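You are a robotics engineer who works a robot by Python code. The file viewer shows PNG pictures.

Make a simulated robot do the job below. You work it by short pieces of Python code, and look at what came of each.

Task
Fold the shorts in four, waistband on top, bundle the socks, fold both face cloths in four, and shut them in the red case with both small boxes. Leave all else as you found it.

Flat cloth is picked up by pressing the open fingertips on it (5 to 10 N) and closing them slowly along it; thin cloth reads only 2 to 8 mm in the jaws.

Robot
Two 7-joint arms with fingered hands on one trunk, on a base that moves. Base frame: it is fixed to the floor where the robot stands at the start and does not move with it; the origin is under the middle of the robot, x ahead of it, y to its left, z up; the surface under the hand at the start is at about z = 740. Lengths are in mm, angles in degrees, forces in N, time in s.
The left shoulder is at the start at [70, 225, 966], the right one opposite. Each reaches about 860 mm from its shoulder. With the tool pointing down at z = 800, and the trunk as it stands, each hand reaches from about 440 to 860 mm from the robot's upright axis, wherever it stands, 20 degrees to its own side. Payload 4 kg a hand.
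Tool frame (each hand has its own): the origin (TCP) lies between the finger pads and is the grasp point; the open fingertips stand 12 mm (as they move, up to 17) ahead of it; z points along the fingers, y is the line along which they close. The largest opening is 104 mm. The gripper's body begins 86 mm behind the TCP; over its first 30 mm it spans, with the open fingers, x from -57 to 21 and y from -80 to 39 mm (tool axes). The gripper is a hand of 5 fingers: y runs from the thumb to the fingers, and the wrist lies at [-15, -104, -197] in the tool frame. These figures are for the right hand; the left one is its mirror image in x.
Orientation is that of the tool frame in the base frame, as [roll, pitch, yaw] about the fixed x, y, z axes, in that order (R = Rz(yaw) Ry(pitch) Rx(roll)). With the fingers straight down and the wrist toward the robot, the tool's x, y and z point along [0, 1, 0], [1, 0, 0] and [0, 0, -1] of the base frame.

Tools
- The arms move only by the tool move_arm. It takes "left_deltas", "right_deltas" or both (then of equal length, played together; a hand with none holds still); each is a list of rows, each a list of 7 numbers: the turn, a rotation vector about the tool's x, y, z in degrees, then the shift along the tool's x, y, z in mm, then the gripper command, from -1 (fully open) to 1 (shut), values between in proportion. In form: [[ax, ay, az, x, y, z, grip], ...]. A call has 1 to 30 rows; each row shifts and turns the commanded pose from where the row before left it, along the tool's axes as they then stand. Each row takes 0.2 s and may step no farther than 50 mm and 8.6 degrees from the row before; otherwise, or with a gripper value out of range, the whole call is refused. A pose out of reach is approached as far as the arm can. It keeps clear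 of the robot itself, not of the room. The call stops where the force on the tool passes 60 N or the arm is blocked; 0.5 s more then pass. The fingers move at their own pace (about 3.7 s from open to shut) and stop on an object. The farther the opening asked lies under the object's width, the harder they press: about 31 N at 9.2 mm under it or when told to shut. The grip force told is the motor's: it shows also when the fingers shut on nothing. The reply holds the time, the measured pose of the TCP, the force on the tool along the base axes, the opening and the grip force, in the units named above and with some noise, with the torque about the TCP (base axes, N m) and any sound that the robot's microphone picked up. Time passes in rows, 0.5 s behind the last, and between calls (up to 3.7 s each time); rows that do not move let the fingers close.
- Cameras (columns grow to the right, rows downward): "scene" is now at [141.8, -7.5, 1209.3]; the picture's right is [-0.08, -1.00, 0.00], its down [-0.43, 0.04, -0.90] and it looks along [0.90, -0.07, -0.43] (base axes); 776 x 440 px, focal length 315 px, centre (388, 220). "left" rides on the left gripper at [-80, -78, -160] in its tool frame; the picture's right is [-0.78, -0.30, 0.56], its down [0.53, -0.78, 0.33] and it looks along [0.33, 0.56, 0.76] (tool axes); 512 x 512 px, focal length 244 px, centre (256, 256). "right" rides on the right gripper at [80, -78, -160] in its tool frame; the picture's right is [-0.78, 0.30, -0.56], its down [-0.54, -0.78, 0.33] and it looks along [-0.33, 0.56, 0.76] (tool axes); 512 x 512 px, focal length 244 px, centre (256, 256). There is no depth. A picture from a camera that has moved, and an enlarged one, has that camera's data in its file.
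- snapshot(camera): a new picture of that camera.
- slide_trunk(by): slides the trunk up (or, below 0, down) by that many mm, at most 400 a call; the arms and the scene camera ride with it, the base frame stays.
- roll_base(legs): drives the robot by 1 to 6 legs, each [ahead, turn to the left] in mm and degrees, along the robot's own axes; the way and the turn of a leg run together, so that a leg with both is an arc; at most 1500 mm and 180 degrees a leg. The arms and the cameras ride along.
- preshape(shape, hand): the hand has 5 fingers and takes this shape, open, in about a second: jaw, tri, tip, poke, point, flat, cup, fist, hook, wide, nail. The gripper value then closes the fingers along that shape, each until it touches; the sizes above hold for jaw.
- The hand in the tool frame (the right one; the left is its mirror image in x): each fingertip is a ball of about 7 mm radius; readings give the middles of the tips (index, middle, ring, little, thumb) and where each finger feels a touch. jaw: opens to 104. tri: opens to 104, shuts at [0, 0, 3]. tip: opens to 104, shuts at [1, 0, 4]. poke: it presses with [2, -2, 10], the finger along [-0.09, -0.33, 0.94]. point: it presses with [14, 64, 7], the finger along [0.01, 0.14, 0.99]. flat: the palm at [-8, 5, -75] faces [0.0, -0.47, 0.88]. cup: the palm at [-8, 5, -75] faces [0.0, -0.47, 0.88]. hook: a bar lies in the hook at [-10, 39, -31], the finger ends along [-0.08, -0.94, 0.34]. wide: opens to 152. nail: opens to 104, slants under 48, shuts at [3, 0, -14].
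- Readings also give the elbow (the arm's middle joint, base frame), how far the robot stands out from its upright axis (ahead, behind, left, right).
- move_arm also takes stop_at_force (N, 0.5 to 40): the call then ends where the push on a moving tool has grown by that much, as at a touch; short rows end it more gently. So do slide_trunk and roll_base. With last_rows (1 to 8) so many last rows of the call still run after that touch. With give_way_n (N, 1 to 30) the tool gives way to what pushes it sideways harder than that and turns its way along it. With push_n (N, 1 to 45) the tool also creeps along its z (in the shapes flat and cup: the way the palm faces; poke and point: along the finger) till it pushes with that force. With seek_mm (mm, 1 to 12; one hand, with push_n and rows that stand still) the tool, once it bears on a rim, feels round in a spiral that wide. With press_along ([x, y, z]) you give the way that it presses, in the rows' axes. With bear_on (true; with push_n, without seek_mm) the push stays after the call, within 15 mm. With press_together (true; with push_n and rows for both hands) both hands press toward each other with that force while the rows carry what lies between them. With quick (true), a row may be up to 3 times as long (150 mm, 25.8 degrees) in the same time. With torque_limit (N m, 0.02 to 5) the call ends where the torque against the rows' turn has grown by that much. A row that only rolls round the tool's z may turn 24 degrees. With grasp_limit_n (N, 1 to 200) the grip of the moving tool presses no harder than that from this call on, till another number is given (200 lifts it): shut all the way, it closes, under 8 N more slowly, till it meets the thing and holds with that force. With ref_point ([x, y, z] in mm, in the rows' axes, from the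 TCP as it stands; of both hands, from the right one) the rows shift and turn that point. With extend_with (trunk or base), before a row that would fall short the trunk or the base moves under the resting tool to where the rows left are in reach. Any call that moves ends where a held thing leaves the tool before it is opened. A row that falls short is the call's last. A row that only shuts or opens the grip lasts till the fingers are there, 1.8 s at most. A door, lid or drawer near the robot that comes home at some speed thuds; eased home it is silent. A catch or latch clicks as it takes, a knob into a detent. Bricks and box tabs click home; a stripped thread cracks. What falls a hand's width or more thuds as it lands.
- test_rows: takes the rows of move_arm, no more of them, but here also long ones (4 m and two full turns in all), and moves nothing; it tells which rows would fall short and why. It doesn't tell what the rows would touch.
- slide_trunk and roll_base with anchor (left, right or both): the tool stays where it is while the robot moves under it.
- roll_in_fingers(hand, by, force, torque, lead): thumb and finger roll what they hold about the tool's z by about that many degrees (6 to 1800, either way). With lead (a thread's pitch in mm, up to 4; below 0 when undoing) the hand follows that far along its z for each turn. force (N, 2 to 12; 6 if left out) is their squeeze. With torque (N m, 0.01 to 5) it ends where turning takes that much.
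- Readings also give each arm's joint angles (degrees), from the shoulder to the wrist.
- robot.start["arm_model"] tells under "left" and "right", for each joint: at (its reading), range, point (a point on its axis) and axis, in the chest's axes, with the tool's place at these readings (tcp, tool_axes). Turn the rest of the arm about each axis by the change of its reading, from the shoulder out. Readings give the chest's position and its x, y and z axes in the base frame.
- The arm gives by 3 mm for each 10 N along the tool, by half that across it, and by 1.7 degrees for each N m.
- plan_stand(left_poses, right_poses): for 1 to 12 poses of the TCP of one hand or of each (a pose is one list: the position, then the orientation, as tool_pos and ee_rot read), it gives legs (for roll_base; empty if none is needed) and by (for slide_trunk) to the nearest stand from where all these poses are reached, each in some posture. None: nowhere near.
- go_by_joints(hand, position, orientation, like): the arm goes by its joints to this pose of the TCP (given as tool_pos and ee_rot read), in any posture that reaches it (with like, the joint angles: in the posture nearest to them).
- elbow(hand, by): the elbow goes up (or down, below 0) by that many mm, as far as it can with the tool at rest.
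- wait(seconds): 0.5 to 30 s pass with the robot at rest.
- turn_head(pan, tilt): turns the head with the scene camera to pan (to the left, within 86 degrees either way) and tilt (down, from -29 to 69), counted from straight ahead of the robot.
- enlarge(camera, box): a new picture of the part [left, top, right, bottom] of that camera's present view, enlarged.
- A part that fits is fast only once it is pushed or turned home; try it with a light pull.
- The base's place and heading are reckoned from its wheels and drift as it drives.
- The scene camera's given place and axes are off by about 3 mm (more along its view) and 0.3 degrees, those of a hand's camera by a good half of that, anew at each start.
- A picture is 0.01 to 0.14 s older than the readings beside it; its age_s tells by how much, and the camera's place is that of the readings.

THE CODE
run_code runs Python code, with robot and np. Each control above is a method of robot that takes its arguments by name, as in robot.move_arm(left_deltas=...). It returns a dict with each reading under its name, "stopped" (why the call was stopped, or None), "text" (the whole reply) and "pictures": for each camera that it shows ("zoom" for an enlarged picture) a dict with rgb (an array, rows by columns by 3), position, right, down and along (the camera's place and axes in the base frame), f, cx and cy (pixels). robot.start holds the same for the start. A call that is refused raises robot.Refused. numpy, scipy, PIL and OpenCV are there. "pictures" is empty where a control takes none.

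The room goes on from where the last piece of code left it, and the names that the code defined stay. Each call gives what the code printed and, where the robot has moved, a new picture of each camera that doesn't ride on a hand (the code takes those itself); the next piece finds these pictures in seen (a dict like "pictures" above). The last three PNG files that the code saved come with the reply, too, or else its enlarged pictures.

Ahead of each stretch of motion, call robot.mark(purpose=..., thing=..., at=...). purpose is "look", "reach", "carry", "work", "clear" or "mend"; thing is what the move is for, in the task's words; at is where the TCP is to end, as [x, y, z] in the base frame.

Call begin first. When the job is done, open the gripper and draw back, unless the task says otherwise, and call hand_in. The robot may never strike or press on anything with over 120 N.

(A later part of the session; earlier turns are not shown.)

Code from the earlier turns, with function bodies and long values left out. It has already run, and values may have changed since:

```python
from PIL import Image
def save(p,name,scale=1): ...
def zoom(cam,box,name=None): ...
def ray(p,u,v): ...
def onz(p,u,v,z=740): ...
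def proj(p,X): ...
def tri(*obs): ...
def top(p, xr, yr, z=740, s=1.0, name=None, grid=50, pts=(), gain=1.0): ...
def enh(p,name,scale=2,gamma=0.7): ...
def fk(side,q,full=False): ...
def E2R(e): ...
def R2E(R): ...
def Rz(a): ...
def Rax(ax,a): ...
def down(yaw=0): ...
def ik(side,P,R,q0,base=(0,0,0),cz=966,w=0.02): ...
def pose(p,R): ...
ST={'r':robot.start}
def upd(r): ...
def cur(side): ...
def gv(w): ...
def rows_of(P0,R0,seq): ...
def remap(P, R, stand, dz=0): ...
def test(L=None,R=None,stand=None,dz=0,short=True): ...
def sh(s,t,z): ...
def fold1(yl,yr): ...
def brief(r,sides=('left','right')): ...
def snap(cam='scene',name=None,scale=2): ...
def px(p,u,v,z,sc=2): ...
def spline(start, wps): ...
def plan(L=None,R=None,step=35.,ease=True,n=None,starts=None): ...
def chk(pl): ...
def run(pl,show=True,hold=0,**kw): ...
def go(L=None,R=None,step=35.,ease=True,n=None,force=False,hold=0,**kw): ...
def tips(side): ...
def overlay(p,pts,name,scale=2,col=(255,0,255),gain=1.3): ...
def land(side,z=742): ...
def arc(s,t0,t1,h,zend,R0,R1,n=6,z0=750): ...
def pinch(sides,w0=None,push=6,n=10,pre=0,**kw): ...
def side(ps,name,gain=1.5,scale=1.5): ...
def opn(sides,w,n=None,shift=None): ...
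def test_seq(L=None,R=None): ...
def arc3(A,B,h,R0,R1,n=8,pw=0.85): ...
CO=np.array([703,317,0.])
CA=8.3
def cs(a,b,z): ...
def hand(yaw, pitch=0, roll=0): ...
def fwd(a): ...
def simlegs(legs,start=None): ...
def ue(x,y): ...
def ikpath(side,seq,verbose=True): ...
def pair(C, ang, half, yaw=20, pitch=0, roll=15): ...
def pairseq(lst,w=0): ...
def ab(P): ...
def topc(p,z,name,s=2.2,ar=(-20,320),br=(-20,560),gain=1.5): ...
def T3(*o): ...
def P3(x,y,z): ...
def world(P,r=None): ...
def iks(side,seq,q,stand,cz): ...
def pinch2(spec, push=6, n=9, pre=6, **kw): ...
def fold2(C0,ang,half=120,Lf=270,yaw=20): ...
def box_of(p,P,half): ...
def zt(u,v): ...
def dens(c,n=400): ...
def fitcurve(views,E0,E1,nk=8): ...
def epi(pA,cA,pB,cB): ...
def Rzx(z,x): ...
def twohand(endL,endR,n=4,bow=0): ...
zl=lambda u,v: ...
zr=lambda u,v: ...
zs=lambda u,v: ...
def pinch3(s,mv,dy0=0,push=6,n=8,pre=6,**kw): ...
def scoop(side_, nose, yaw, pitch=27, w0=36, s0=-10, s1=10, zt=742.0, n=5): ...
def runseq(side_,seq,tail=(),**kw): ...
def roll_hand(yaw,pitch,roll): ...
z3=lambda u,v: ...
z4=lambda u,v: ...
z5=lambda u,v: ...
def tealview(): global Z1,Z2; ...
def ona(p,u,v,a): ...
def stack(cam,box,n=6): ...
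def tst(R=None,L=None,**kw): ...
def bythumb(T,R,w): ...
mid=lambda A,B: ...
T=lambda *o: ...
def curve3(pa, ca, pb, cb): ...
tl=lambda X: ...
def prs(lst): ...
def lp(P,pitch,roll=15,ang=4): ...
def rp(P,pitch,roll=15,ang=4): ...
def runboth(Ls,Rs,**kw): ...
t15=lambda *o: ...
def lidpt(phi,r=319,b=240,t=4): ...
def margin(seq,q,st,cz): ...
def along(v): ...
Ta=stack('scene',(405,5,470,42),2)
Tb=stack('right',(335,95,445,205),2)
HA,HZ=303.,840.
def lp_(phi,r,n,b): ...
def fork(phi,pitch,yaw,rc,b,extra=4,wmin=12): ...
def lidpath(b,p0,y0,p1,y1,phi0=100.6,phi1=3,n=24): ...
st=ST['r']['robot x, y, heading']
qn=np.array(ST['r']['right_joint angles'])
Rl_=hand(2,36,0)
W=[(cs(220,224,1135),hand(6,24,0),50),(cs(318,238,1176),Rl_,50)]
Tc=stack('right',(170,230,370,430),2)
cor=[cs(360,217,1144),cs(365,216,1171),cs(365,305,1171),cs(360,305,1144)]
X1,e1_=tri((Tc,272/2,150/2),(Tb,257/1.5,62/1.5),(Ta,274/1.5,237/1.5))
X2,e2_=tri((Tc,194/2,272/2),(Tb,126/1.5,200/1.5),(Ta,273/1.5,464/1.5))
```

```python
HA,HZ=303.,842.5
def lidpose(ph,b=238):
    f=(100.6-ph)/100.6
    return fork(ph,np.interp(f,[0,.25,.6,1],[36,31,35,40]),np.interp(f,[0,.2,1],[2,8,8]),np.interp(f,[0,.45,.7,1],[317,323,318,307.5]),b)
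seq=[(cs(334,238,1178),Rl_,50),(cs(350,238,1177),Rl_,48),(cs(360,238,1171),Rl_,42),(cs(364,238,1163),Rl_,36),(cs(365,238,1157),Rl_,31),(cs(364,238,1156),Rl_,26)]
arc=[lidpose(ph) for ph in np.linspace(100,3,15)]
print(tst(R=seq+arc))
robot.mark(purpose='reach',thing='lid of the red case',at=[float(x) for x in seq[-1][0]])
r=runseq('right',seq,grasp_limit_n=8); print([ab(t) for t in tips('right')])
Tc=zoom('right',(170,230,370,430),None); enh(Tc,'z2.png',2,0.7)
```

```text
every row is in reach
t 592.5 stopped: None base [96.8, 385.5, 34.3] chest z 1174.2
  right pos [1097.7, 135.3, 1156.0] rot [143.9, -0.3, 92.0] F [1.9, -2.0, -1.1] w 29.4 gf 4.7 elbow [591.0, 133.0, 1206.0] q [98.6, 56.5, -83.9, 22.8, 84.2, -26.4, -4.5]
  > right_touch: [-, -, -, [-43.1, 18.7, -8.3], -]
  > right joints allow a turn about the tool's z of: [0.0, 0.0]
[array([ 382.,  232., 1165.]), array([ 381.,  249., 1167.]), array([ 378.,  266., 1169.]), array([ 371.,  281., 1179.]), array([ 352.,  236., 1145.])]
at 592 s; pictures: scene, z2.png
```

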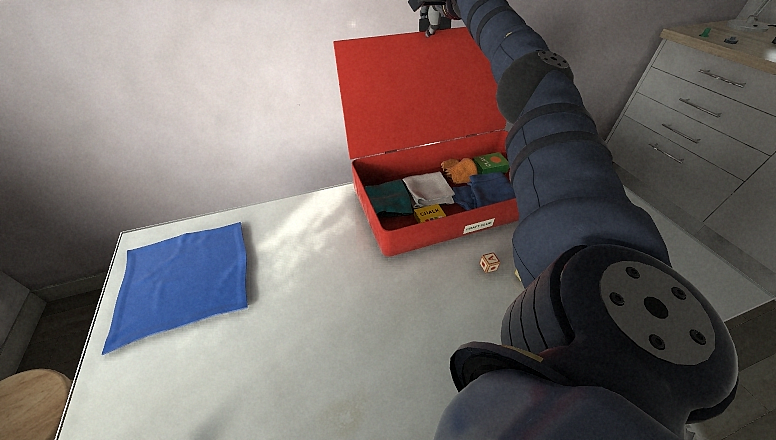

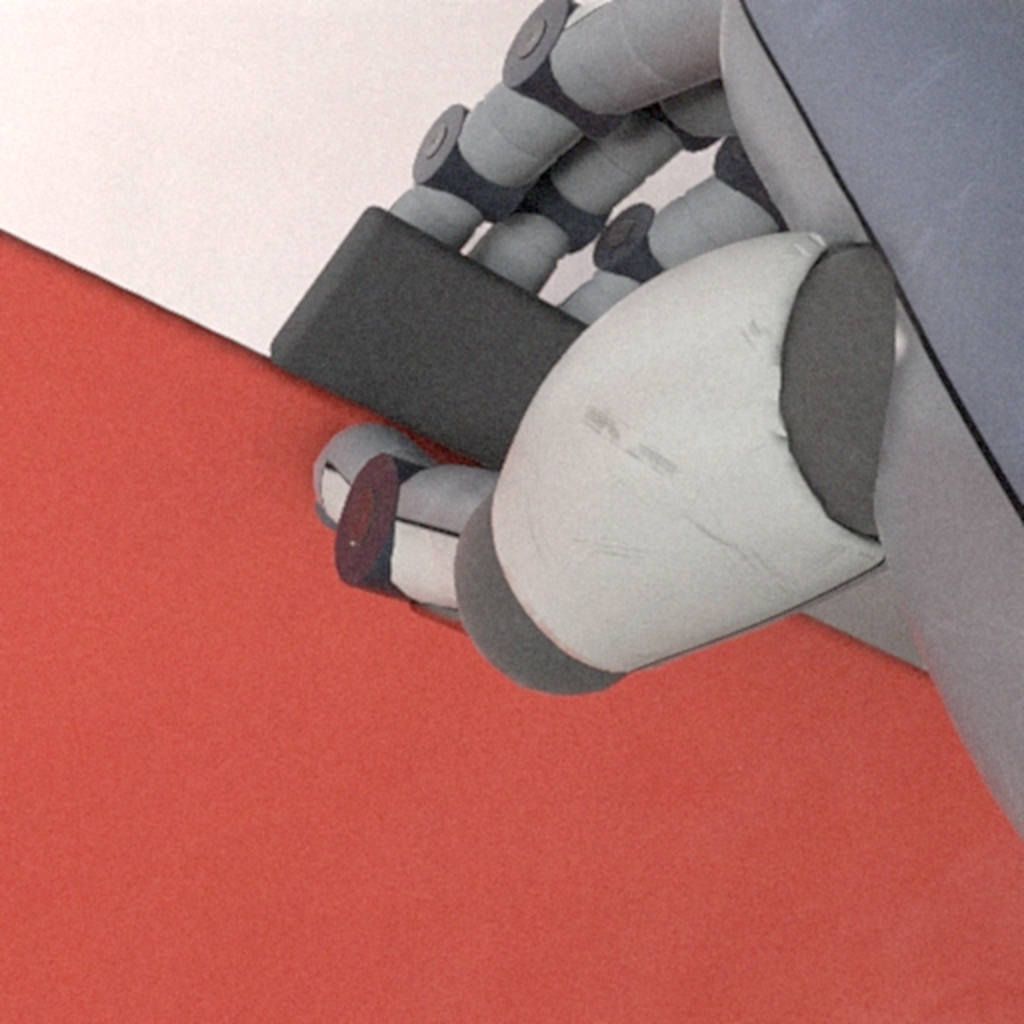

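```python
phs=[99.8,98.3,96.2,93.5,90.5,87.5,84.3,81,77.5,74,70.5,67,63.5,60,57,54.5,53]
arc=[lidpose(ph) for ph in phs]
print([round(x[2]) for x in arc])
robot.mark(purpose='work',thing='lid of the red case',at=[float(x) for x in lidpose(0)[0]])
r=runseq('right',arc,grasp_limit_n=8); print(r['right_fingertips'])
Tc=zoom('right',(170,230,370,430),None); enh(Tc,'z2.png',2,0.7)
```

```text
[24, 23, 21, 19, 17, 16, 14, 13, 12, 12, 12, 12, 12, 12, 12, 12, 12]
t 595.8 stopped: stopped in row 15 (right hand): the held thing left the tool; the commanded pose is now the measured one base [96.8, 385.5, 34.3] chest z 1172.9
  right pos [878.2, 100.9, 1126.0] rot [147.3, 0.2, 98.0] F [1.5, -1.7, -1.8] w 12.5 gf 0.0 elbow [414.0, -61.0, 1152.0] q [108.3, 104.5, -92.5, 98.1, 58.7, -40.9, 29.4]
  > right_touch: [-, -, -, -, [-0.9, -10.0, 3.3]]
  > right joints allow a turn about the tool's z of: [160.0, -170.0]
  > stopped in row 15 (right hand): the held thing left the tool; the commanded pose is now the measured one
[[5.9, 13.4, 4.1], [-11.1, 13.4, 4.4], [-27.6, 13.7, -0.5], [-43.6, 15.2, -12.2], [-0.6, -16.7, 2.8]]
at 596 s; pictures: scene, z2.png
```

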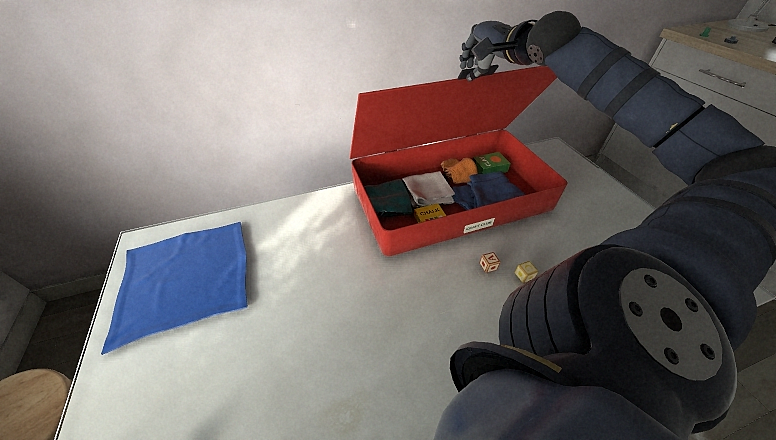

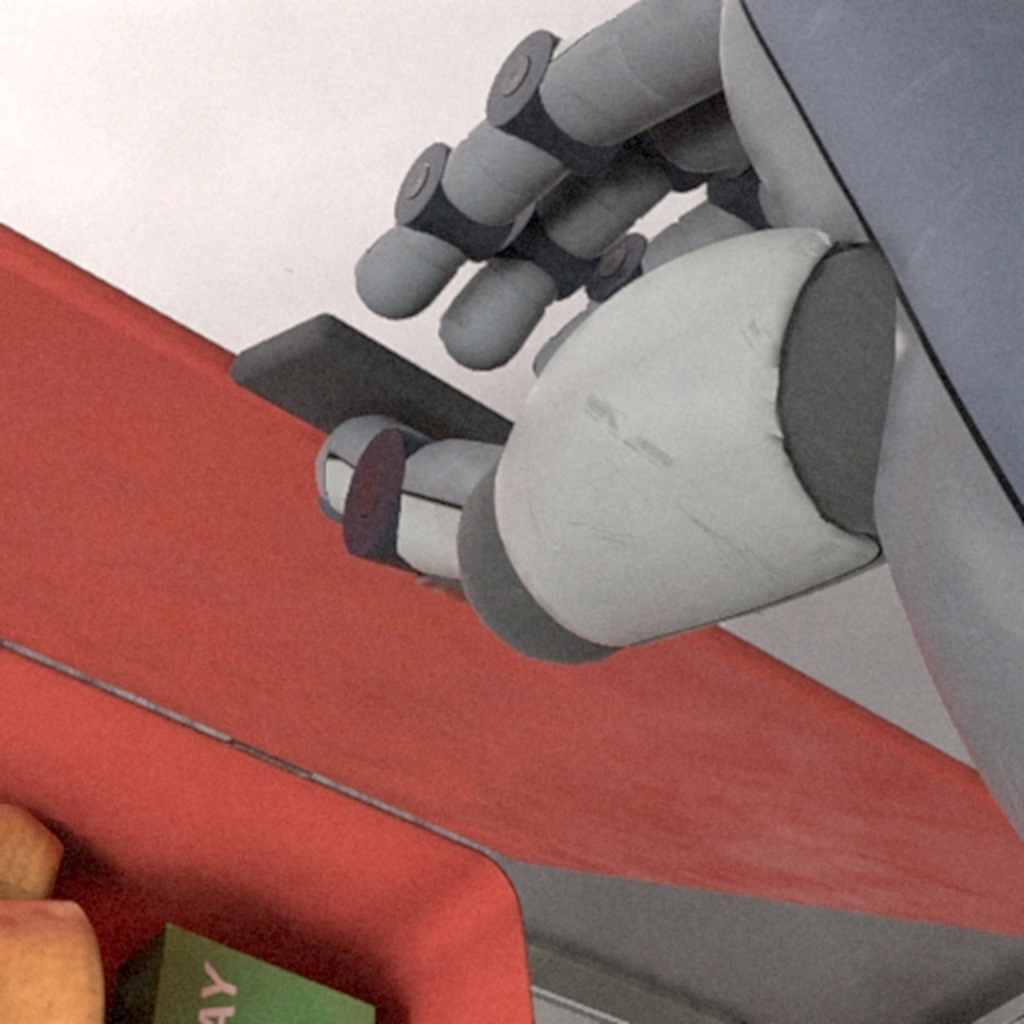

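```python
def onb(p,u,v,b):
    o,d=ray(p,u,v); n=Rz(CA)@np.array([0,-1.,0]); t=(b-(o-CO)@n)/(d@n); return o+t*d
def pol(X): q=Rz(-CA)@(np.array(X)-CO); return np.round([np.hypot(q[0]-HA,q[2]-HZ),np.degrees(np.arctan2(q[2]-HZ,HA-q[0])),-q[1]],1)
print('tab end',pol(onb(Tc,330/2,325/2,216)),'root',pol(onb(Tc,238/2,380/2,216)))
print([pol(t) for t in tips('right')])
Zs=zoom('scene',(440,30,520,100),None); enh(Zs,'z1.png',1.5,0.6)
```

```text
tab end [343.7  58.7 216. ] root [318.8  58.2 216. ]
[array([322.8,  62.9, 233.3]), array([322.6,  62.8, 250.3]), array([327.6,  62.8, 266.8]), array([339.5,  62.9, 282.7]), array([322.7,  57.5, 239.7])]
at 596 s; pictures: z1.png
```

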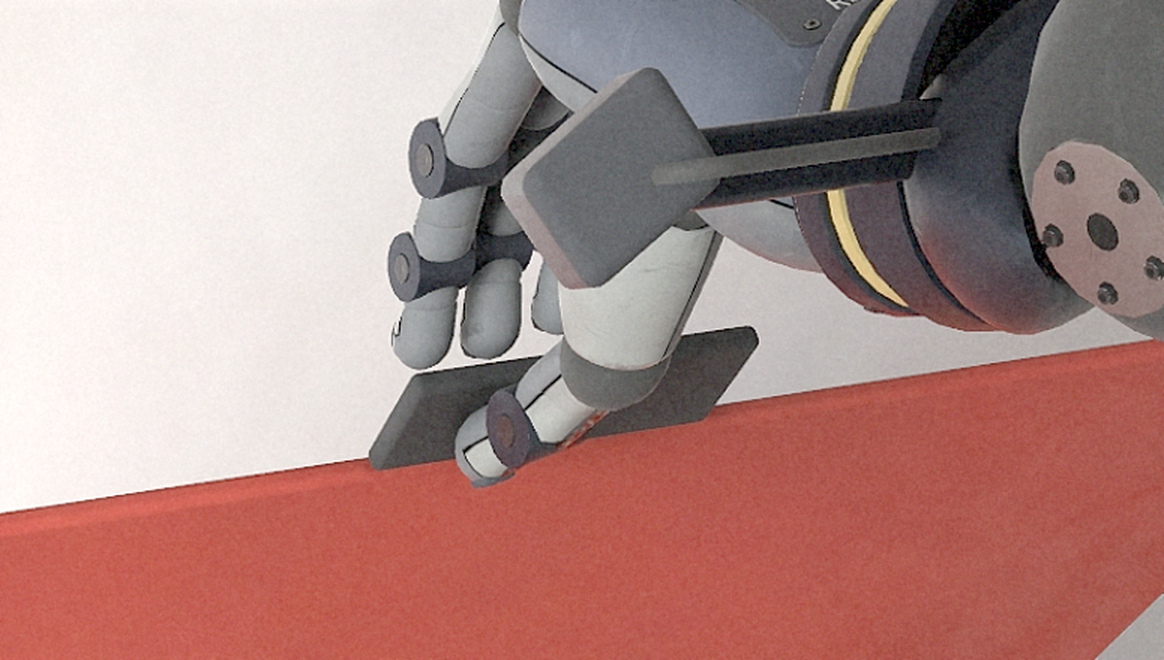

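```python
phs=[59,57,54.3,51.2,48,44.6,41.2,37.8,34.4,31,27.6,24.3,21,18,15.2,12.6,10.2,8.2,6.5,5.2,4.2]
def lidpose2(ph):
    P,R_,w=lidpose(ph); f=(100.6-ph)/100.6
    c,s=np.cos(np.radians(ph)),np.sin(np.radians(ph)); e=Rz(CA)@np.array([-c,0,s])
    return (P+e*np.interp(f,[.4,.6,1],[0,2,1.5]),R_,w+1)
arc=[lidpose2(ph) for ph in phs]
print([round(x[2]) for x in arc]); print([float(pol(x[0]+x[1]@np.array([0,-(x[2]/2+7.5),2.8]))[0]) for x in arc])
print(tst(R=arc+[lidpose2(-2)]))
r=runseq('right',arc); print([pol(t) for t in tips('right')],[ab(t) for t in tips('right')])
Tc=zoom('right',(130,200,390,460),None); enh(Tc,'z2.png',2,0.7)
```

```text
[13, 13, 13, 13, 13, 13, 13, 13, 13, 14, 15, 16, 17, 18, 19, 21, 22, 23, 24, 25, 25]
[322.8, 323.7, 324.6, 325.0, 325.3, 325.7, 326.1, 326.2, 326.2, 326.3, 326.1, 325.8, 325.6, 325.4, 325.3, 325.3, 325.3, 325.4, 325.4, 325.5, 325.6]
every row is in reach
t 600.5 stopped: None base [96.8, 385.5, 34.3] chest z 1172.6
  right pos [728.7, 79.9, 871.2] rot [140.6, -0.1, 98.1] F [2.0, -2.5, -1.3] w 24.2 gf 0.1 elbow [226.0, -32.0, 993.0] q [129.1, 146.4, -135.5, 113.2, 14.1, -11.8, 39.8]
  > right_touch: [-, -, -, -, [-0.3, -19.9, -9.5]]
  > right joints allow a turn about the tool's z of: [0.0, -270.0]
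[array([297.5,   7.3, 232.1]), array([296. ,   7.5, 249.4]), array([299.6,   7.8, 266. ]), array([307.1,   9.8, 281.4]), array([326.8,   2.2, 238.3])] [array([  8., 232., 880.]), array([  9., 249., 881.]), array([  6., 266., 883.]), array([  0., 281., 895.]), array([-24., 238., 855.])]
at 600 s; pictures: scene, z2.png
```

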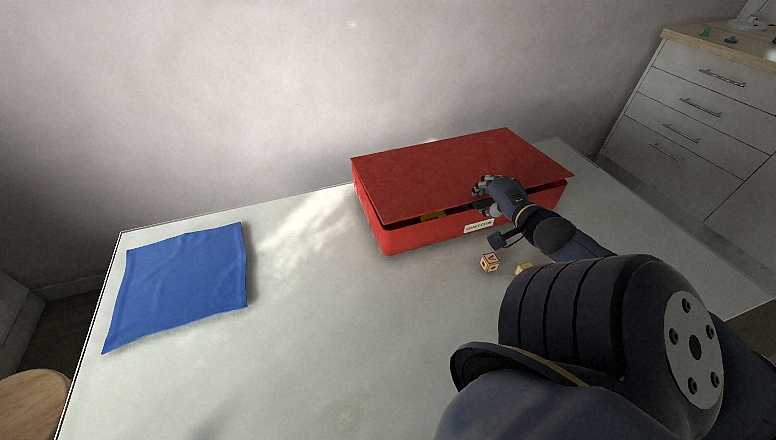

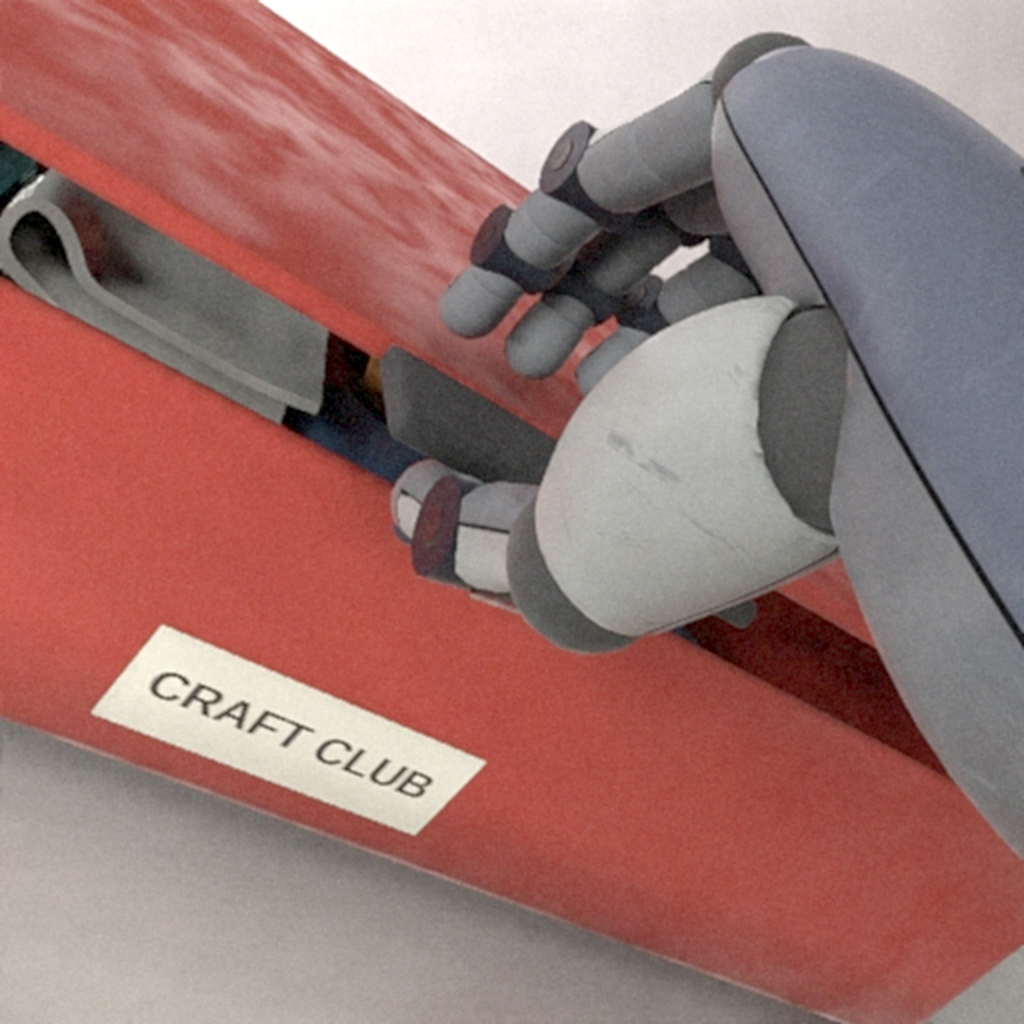

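```python
Pc,Rc=cur('right')
seq=[(Pc+[0,0,-dz],Rc,25) for dz in np.arange(4,37,4)]
print(tst(R=seq))
r=runseq('right',seq,stop_at_force=12); print([ab(t) for t in tips('right')])
Tc=zoom('right',(130,200,390,460),None); enh(Tc,'z2.png',2,0.7)
Zs=zoom('scene',(345,120,585,265),None); enh(Zs,'z1.png',2,0.7)
```

```text
every row is in reach
t 602.8 stopped: None base [96.8, 385.4, 34.3] chest z 1173.5
  right pos [728.3, 80.4, 841.6] rot [139.8, 0.2, 98.1] F [1.8, -3.4, 8.8] w 27.6 gf 5.6 elbow [228.0, -24.0, 983.0] q [131.5, 147.3, -140.1, 108.8, -4.2, -7.6, 55.0]
  > right_touch: [[6.7, 19.6, 10.2], [-11.8, 21.0, 10.8], [-32.5, 16.7, 7.5], -, [-0.4, -17.1, -13.7]]
  > right joints allow a turn about the tool's z of: [0.0, -270.0]
  > heard: click
[array([  9., 232., 852.]), array([ 11., 249., 854.]), array([  5., 265., 853.]), array([ -3., 281., 863.]), array([-22., 238., 828.])]
at 603 s; pictures: scene, z2.png, z1.png
```

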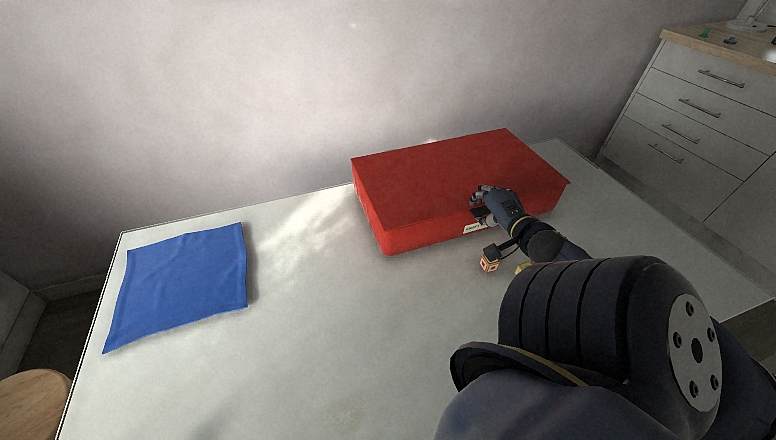

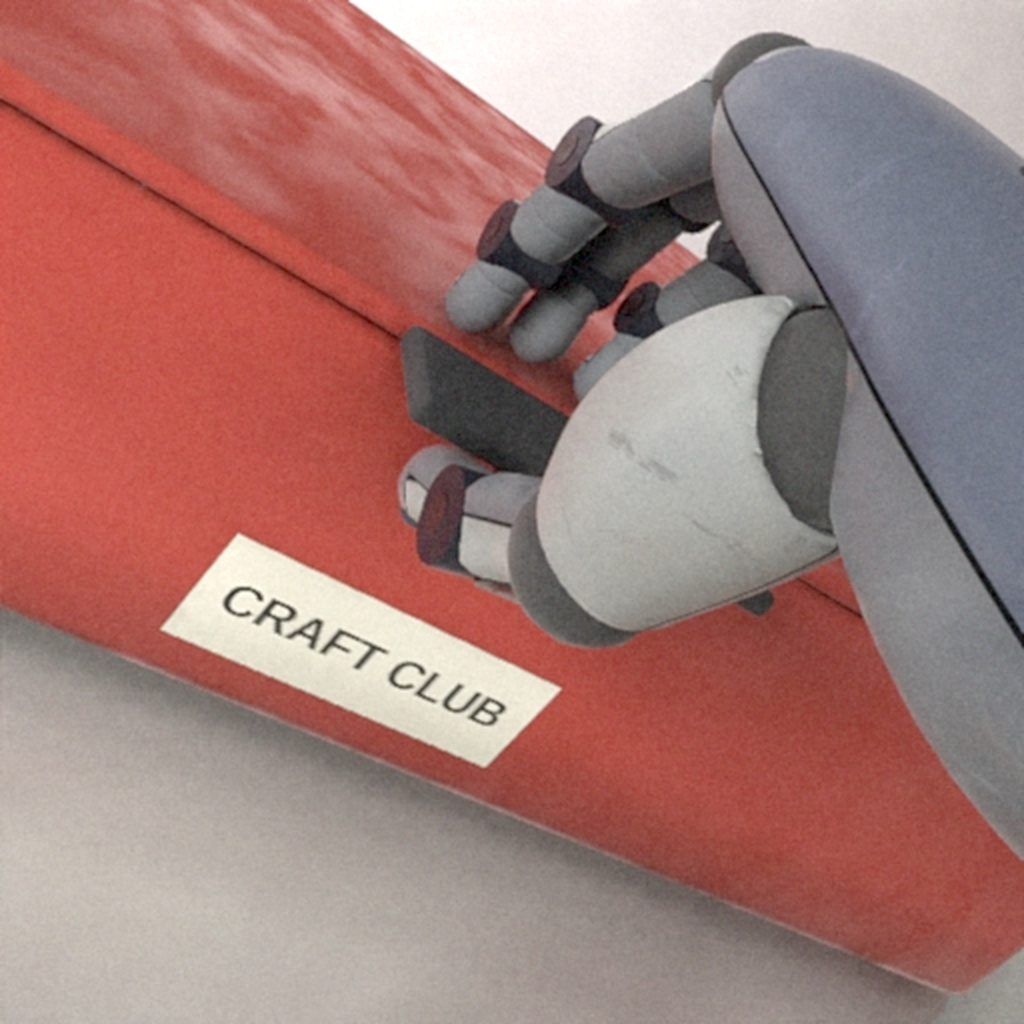

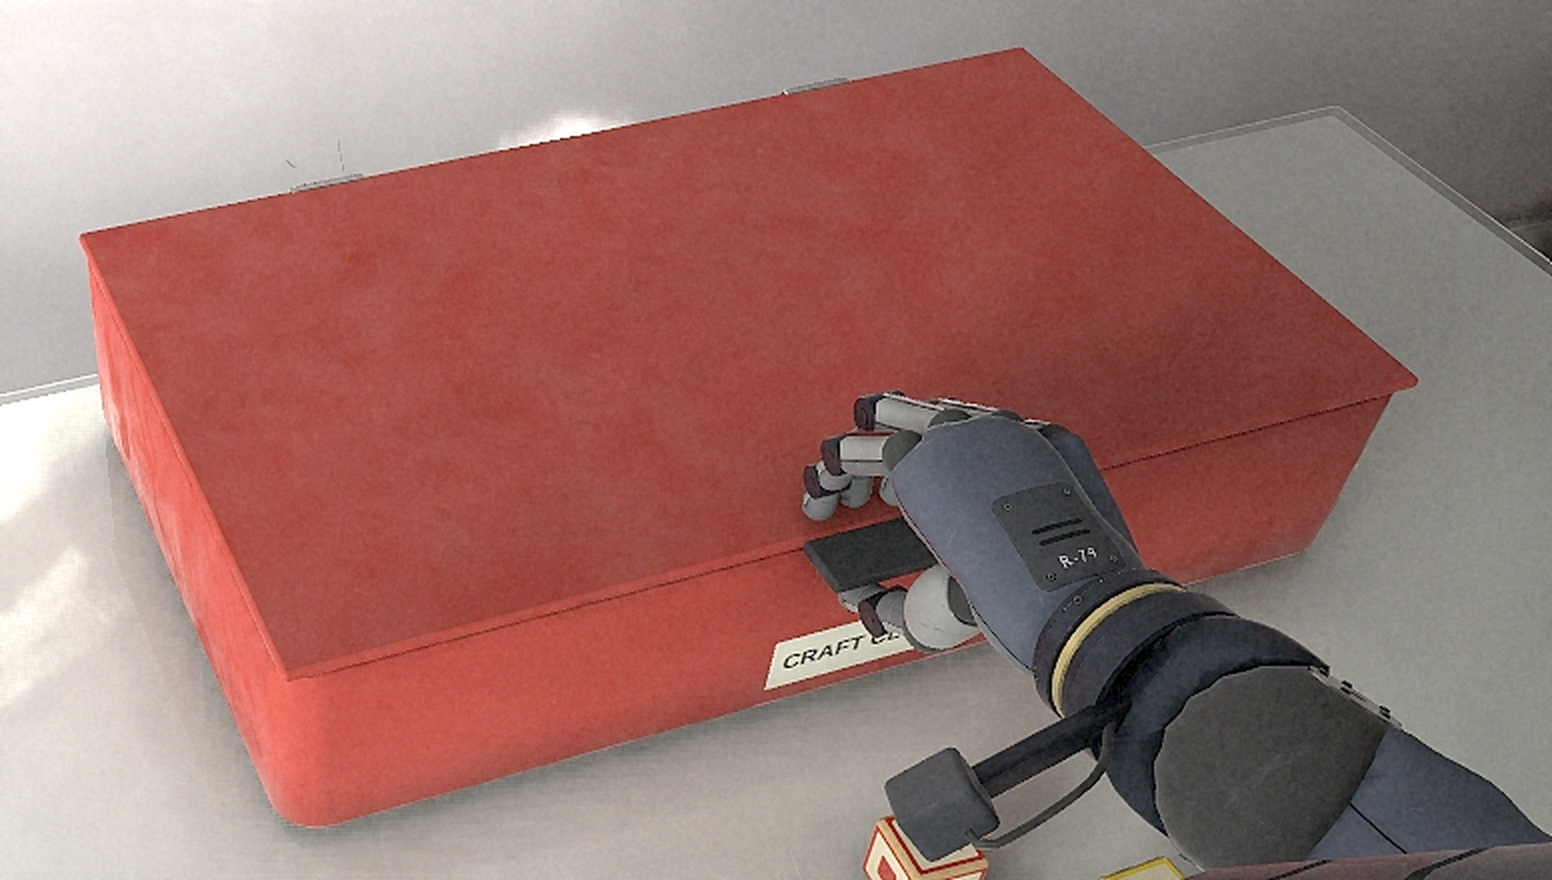

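```python
Pc,Rc=cur('right'); lf=Rz(CA)@np.array([0,1.,0]); fw=fwd(CA)
up=lambda z:np.array([0,0,float(z)])
seq=[(Pc+up(3),Rc,34),(Pc+up(6),Rc,41),(Pc+up(8),Rc,47),(Pc+up(9)+lf*8,Rc,50),(Pc+up(9)+lf*22,Rc,50),(Pc+up(9)+lf*40-fw*2,Rc,50),(Pc+up(14)+lf*58-fw*4,Rc,50),(Pc+up(32)+lf*74-fw*6,hand(8,37,0),54),(Pc+up(58)+lf*90-fw*8,hand(8,33,0),60),(Pc+up(88)+lf*106-fw*12,hand(8,28,0),66),(Pc+up(114)+lf*120-fw*18,hand(8,23,0),72),(Pc+up(130)+lf*130-fw*24,hand(8,19,0),78),(Pc+up(136)+lf*134-fw*27,hand(8,17,0),84)]
t=tst(R=seq); print(t)
if 'every row' in t:
    robot.mark(purpose='clear',thing='lid of the red case',at=[float(x) for x in seq[-1][0]])
    r=runseq('right',seq)
    S=snap('scene','s.png',2); Rp=snap('right','r.png',1.5); Lp=snap('left','l.png',1.5)
```

```text
every row is in reach
t 605.9 stopped: None base [96.8, 385.5, 34.3] chest z 1172.6
  right pos [685.6, 209.0, 972.0] rot [163.5, 0.0, 97.9] F [1.3, -2.2, -0.6] w 86.1 gf 0.1 elbow [351.0, -79.0, 1128.0] q [107.0, 116.3, -111.7, 138.5, 35.0, -59.7, 62.2]
  > right joints allow a turn about the tool's z of: [100.0, -230.0]
at 606 s; pictures: scene, s.png, r.png, l.png
```

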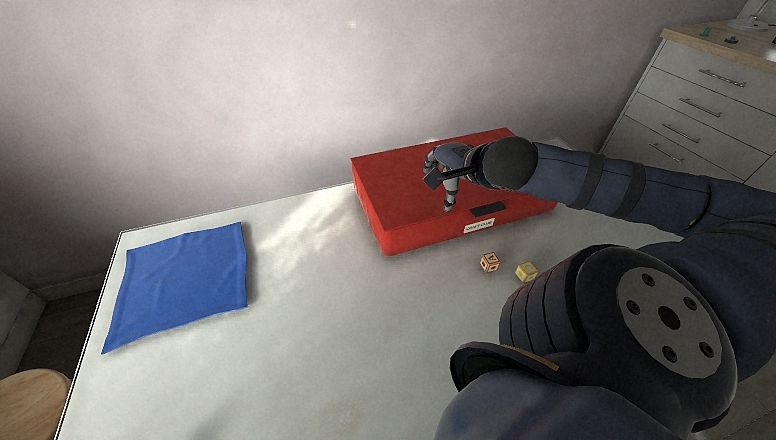

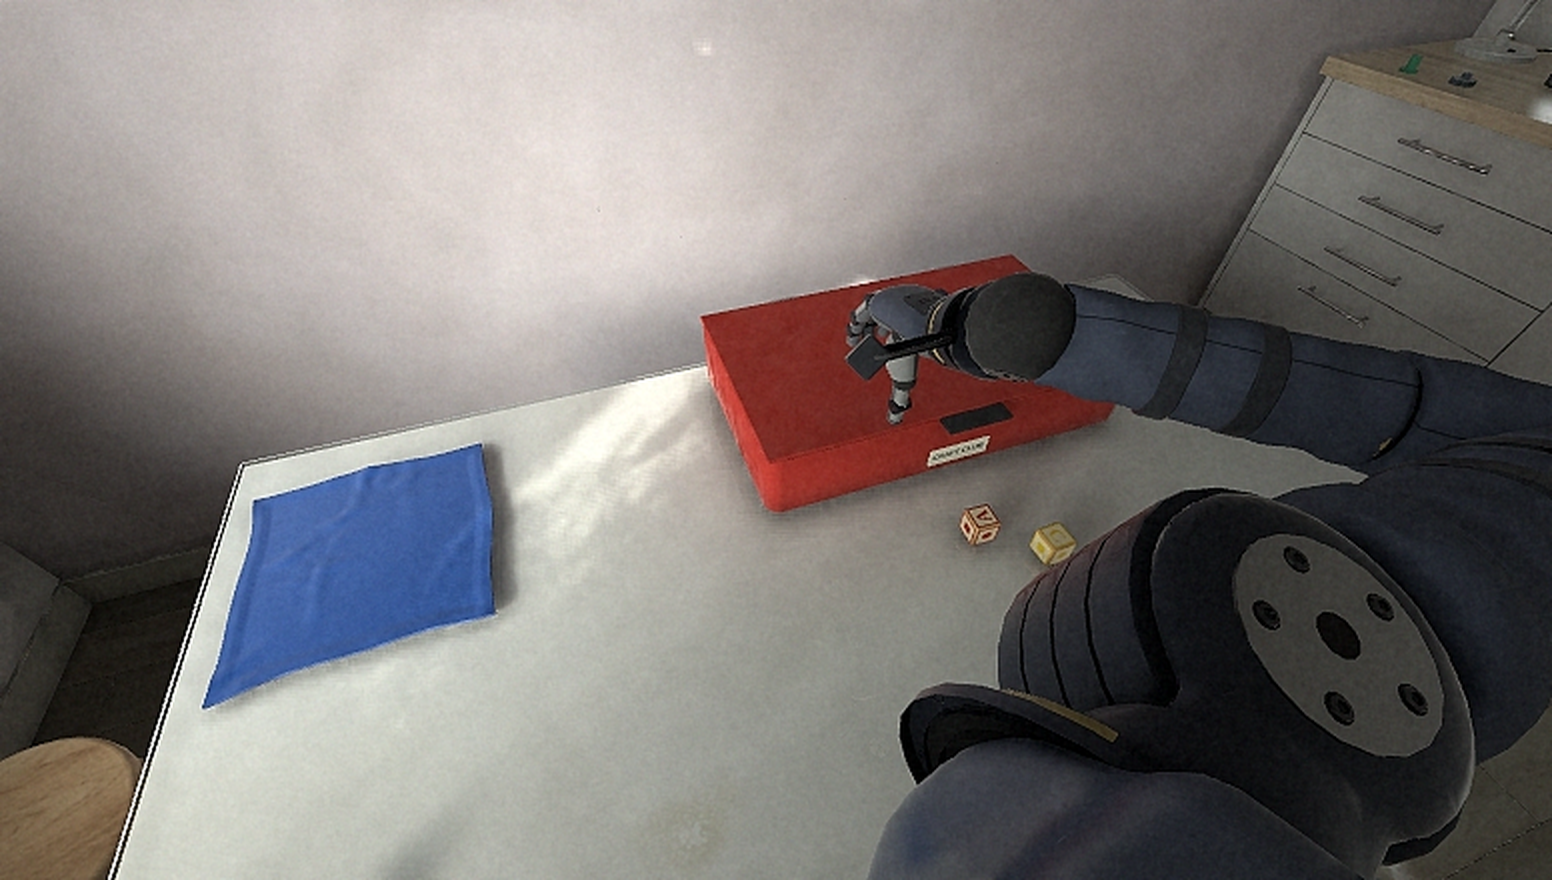

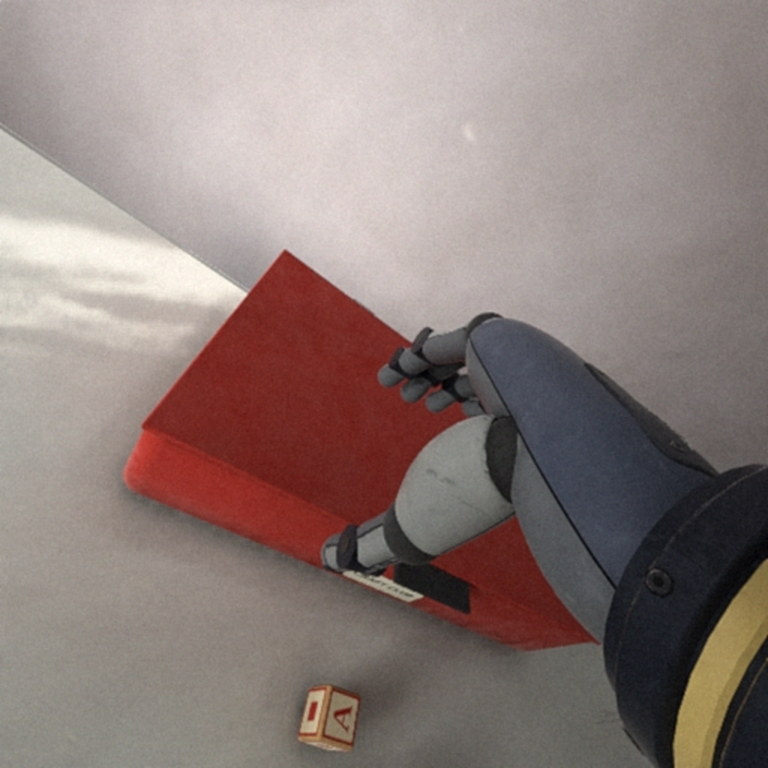

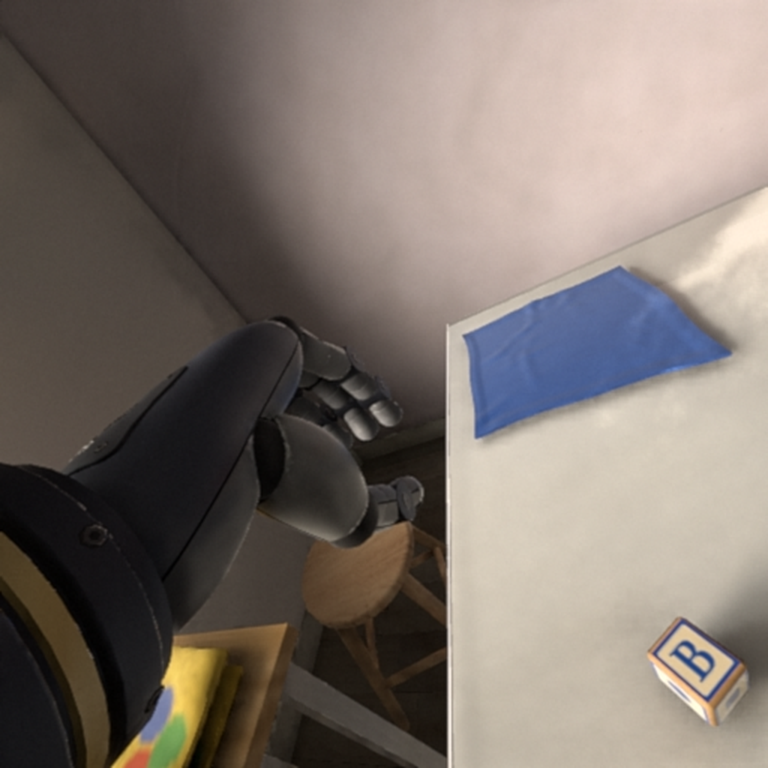

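```python
Zs=stack('scene',(345,190,545,275),2); enh(Zs,'z1.png',2,0.7)
S0=robot.start['pictures']['scene']
a=np.array(top(S0,(280,1150),(-400,1050),z=750,s=0.55,grid=100)); b=np.array(top(S,(280,1150),(-400,1050),z=750,s=0.55,grid=100))
Image.fromarray(np.vstack([a,b])).save('t.png')
print('blue',[px(S,u,v,744).round() for u,v in((494,613),(481,445),(255,501),(203,708))])
print('A',px(S,981,524,760).round(),'C',px(S,1053,544,760).round(),'B',onz(Lp,697/1.5,670/1.5,760).round())
```

```text
blue [array([619., 646., 744.]), array([892., 695., 744.]), array([842., 969., 744.]), array([564., 920., 744.])]
A [623.  69. 760.] C [580.  -3. 760.] B [326. 756. 760.]
at 606 s; pictures: z1.png, t.png
```

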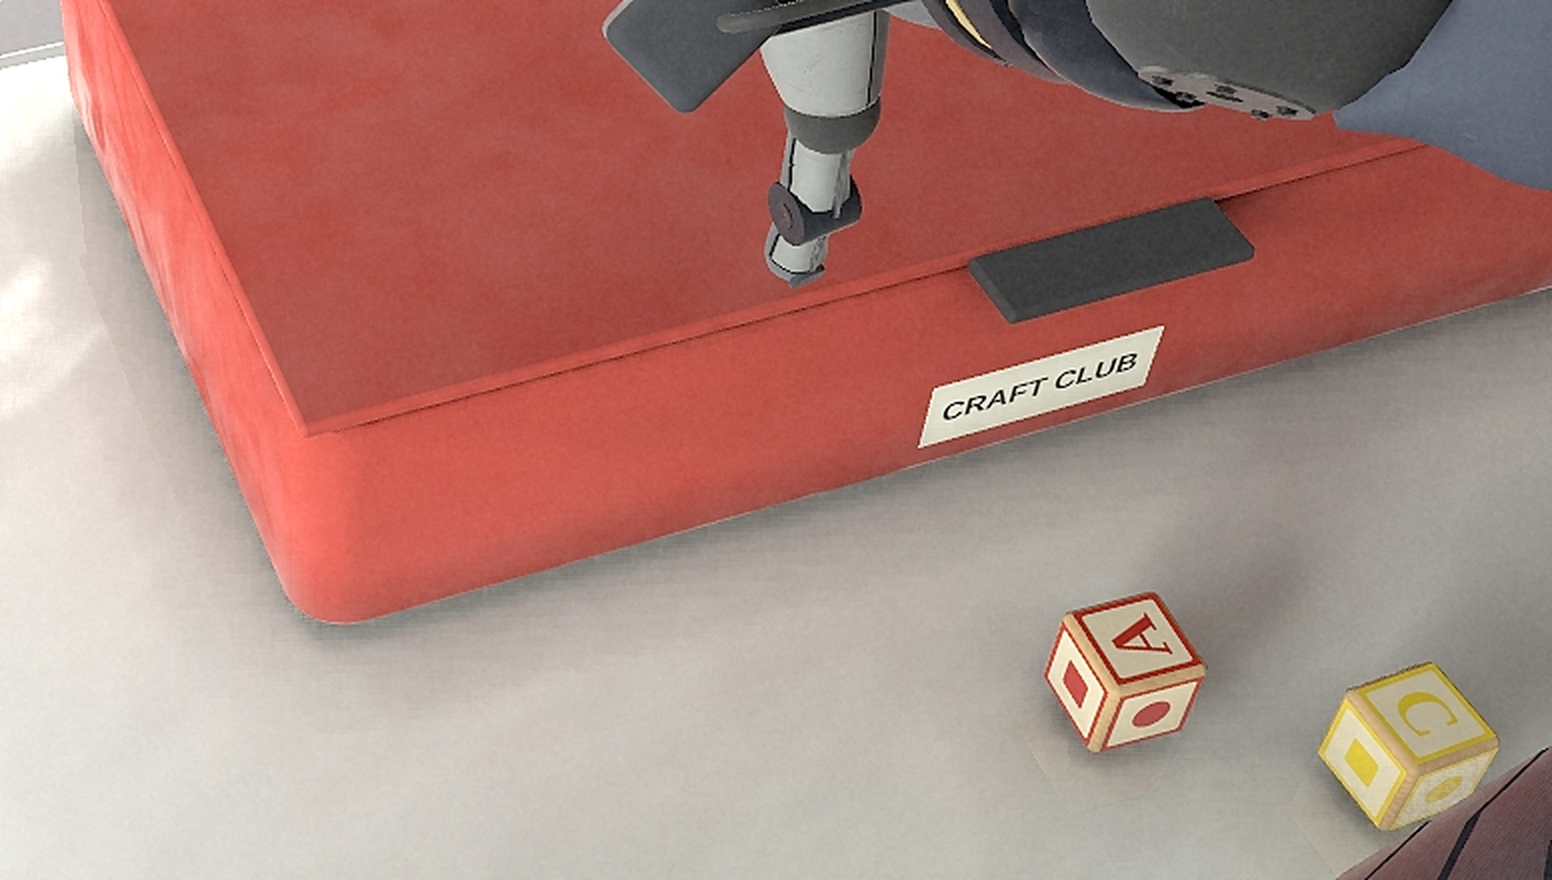

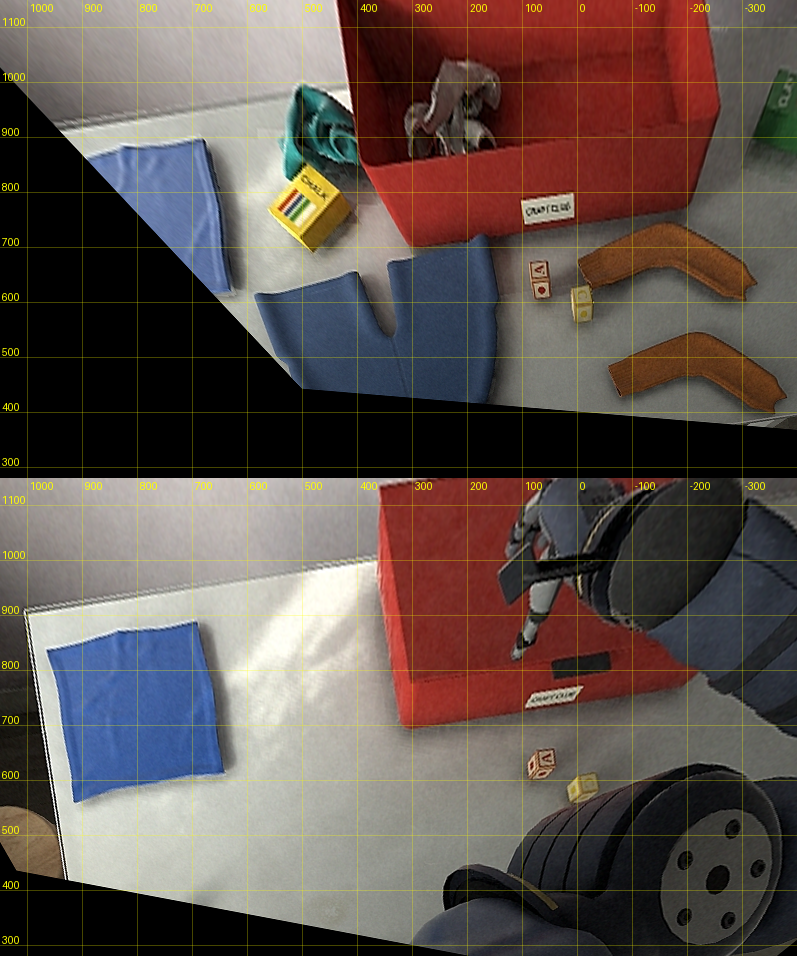

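Request:
hand_in()

```text
Handed in.
```

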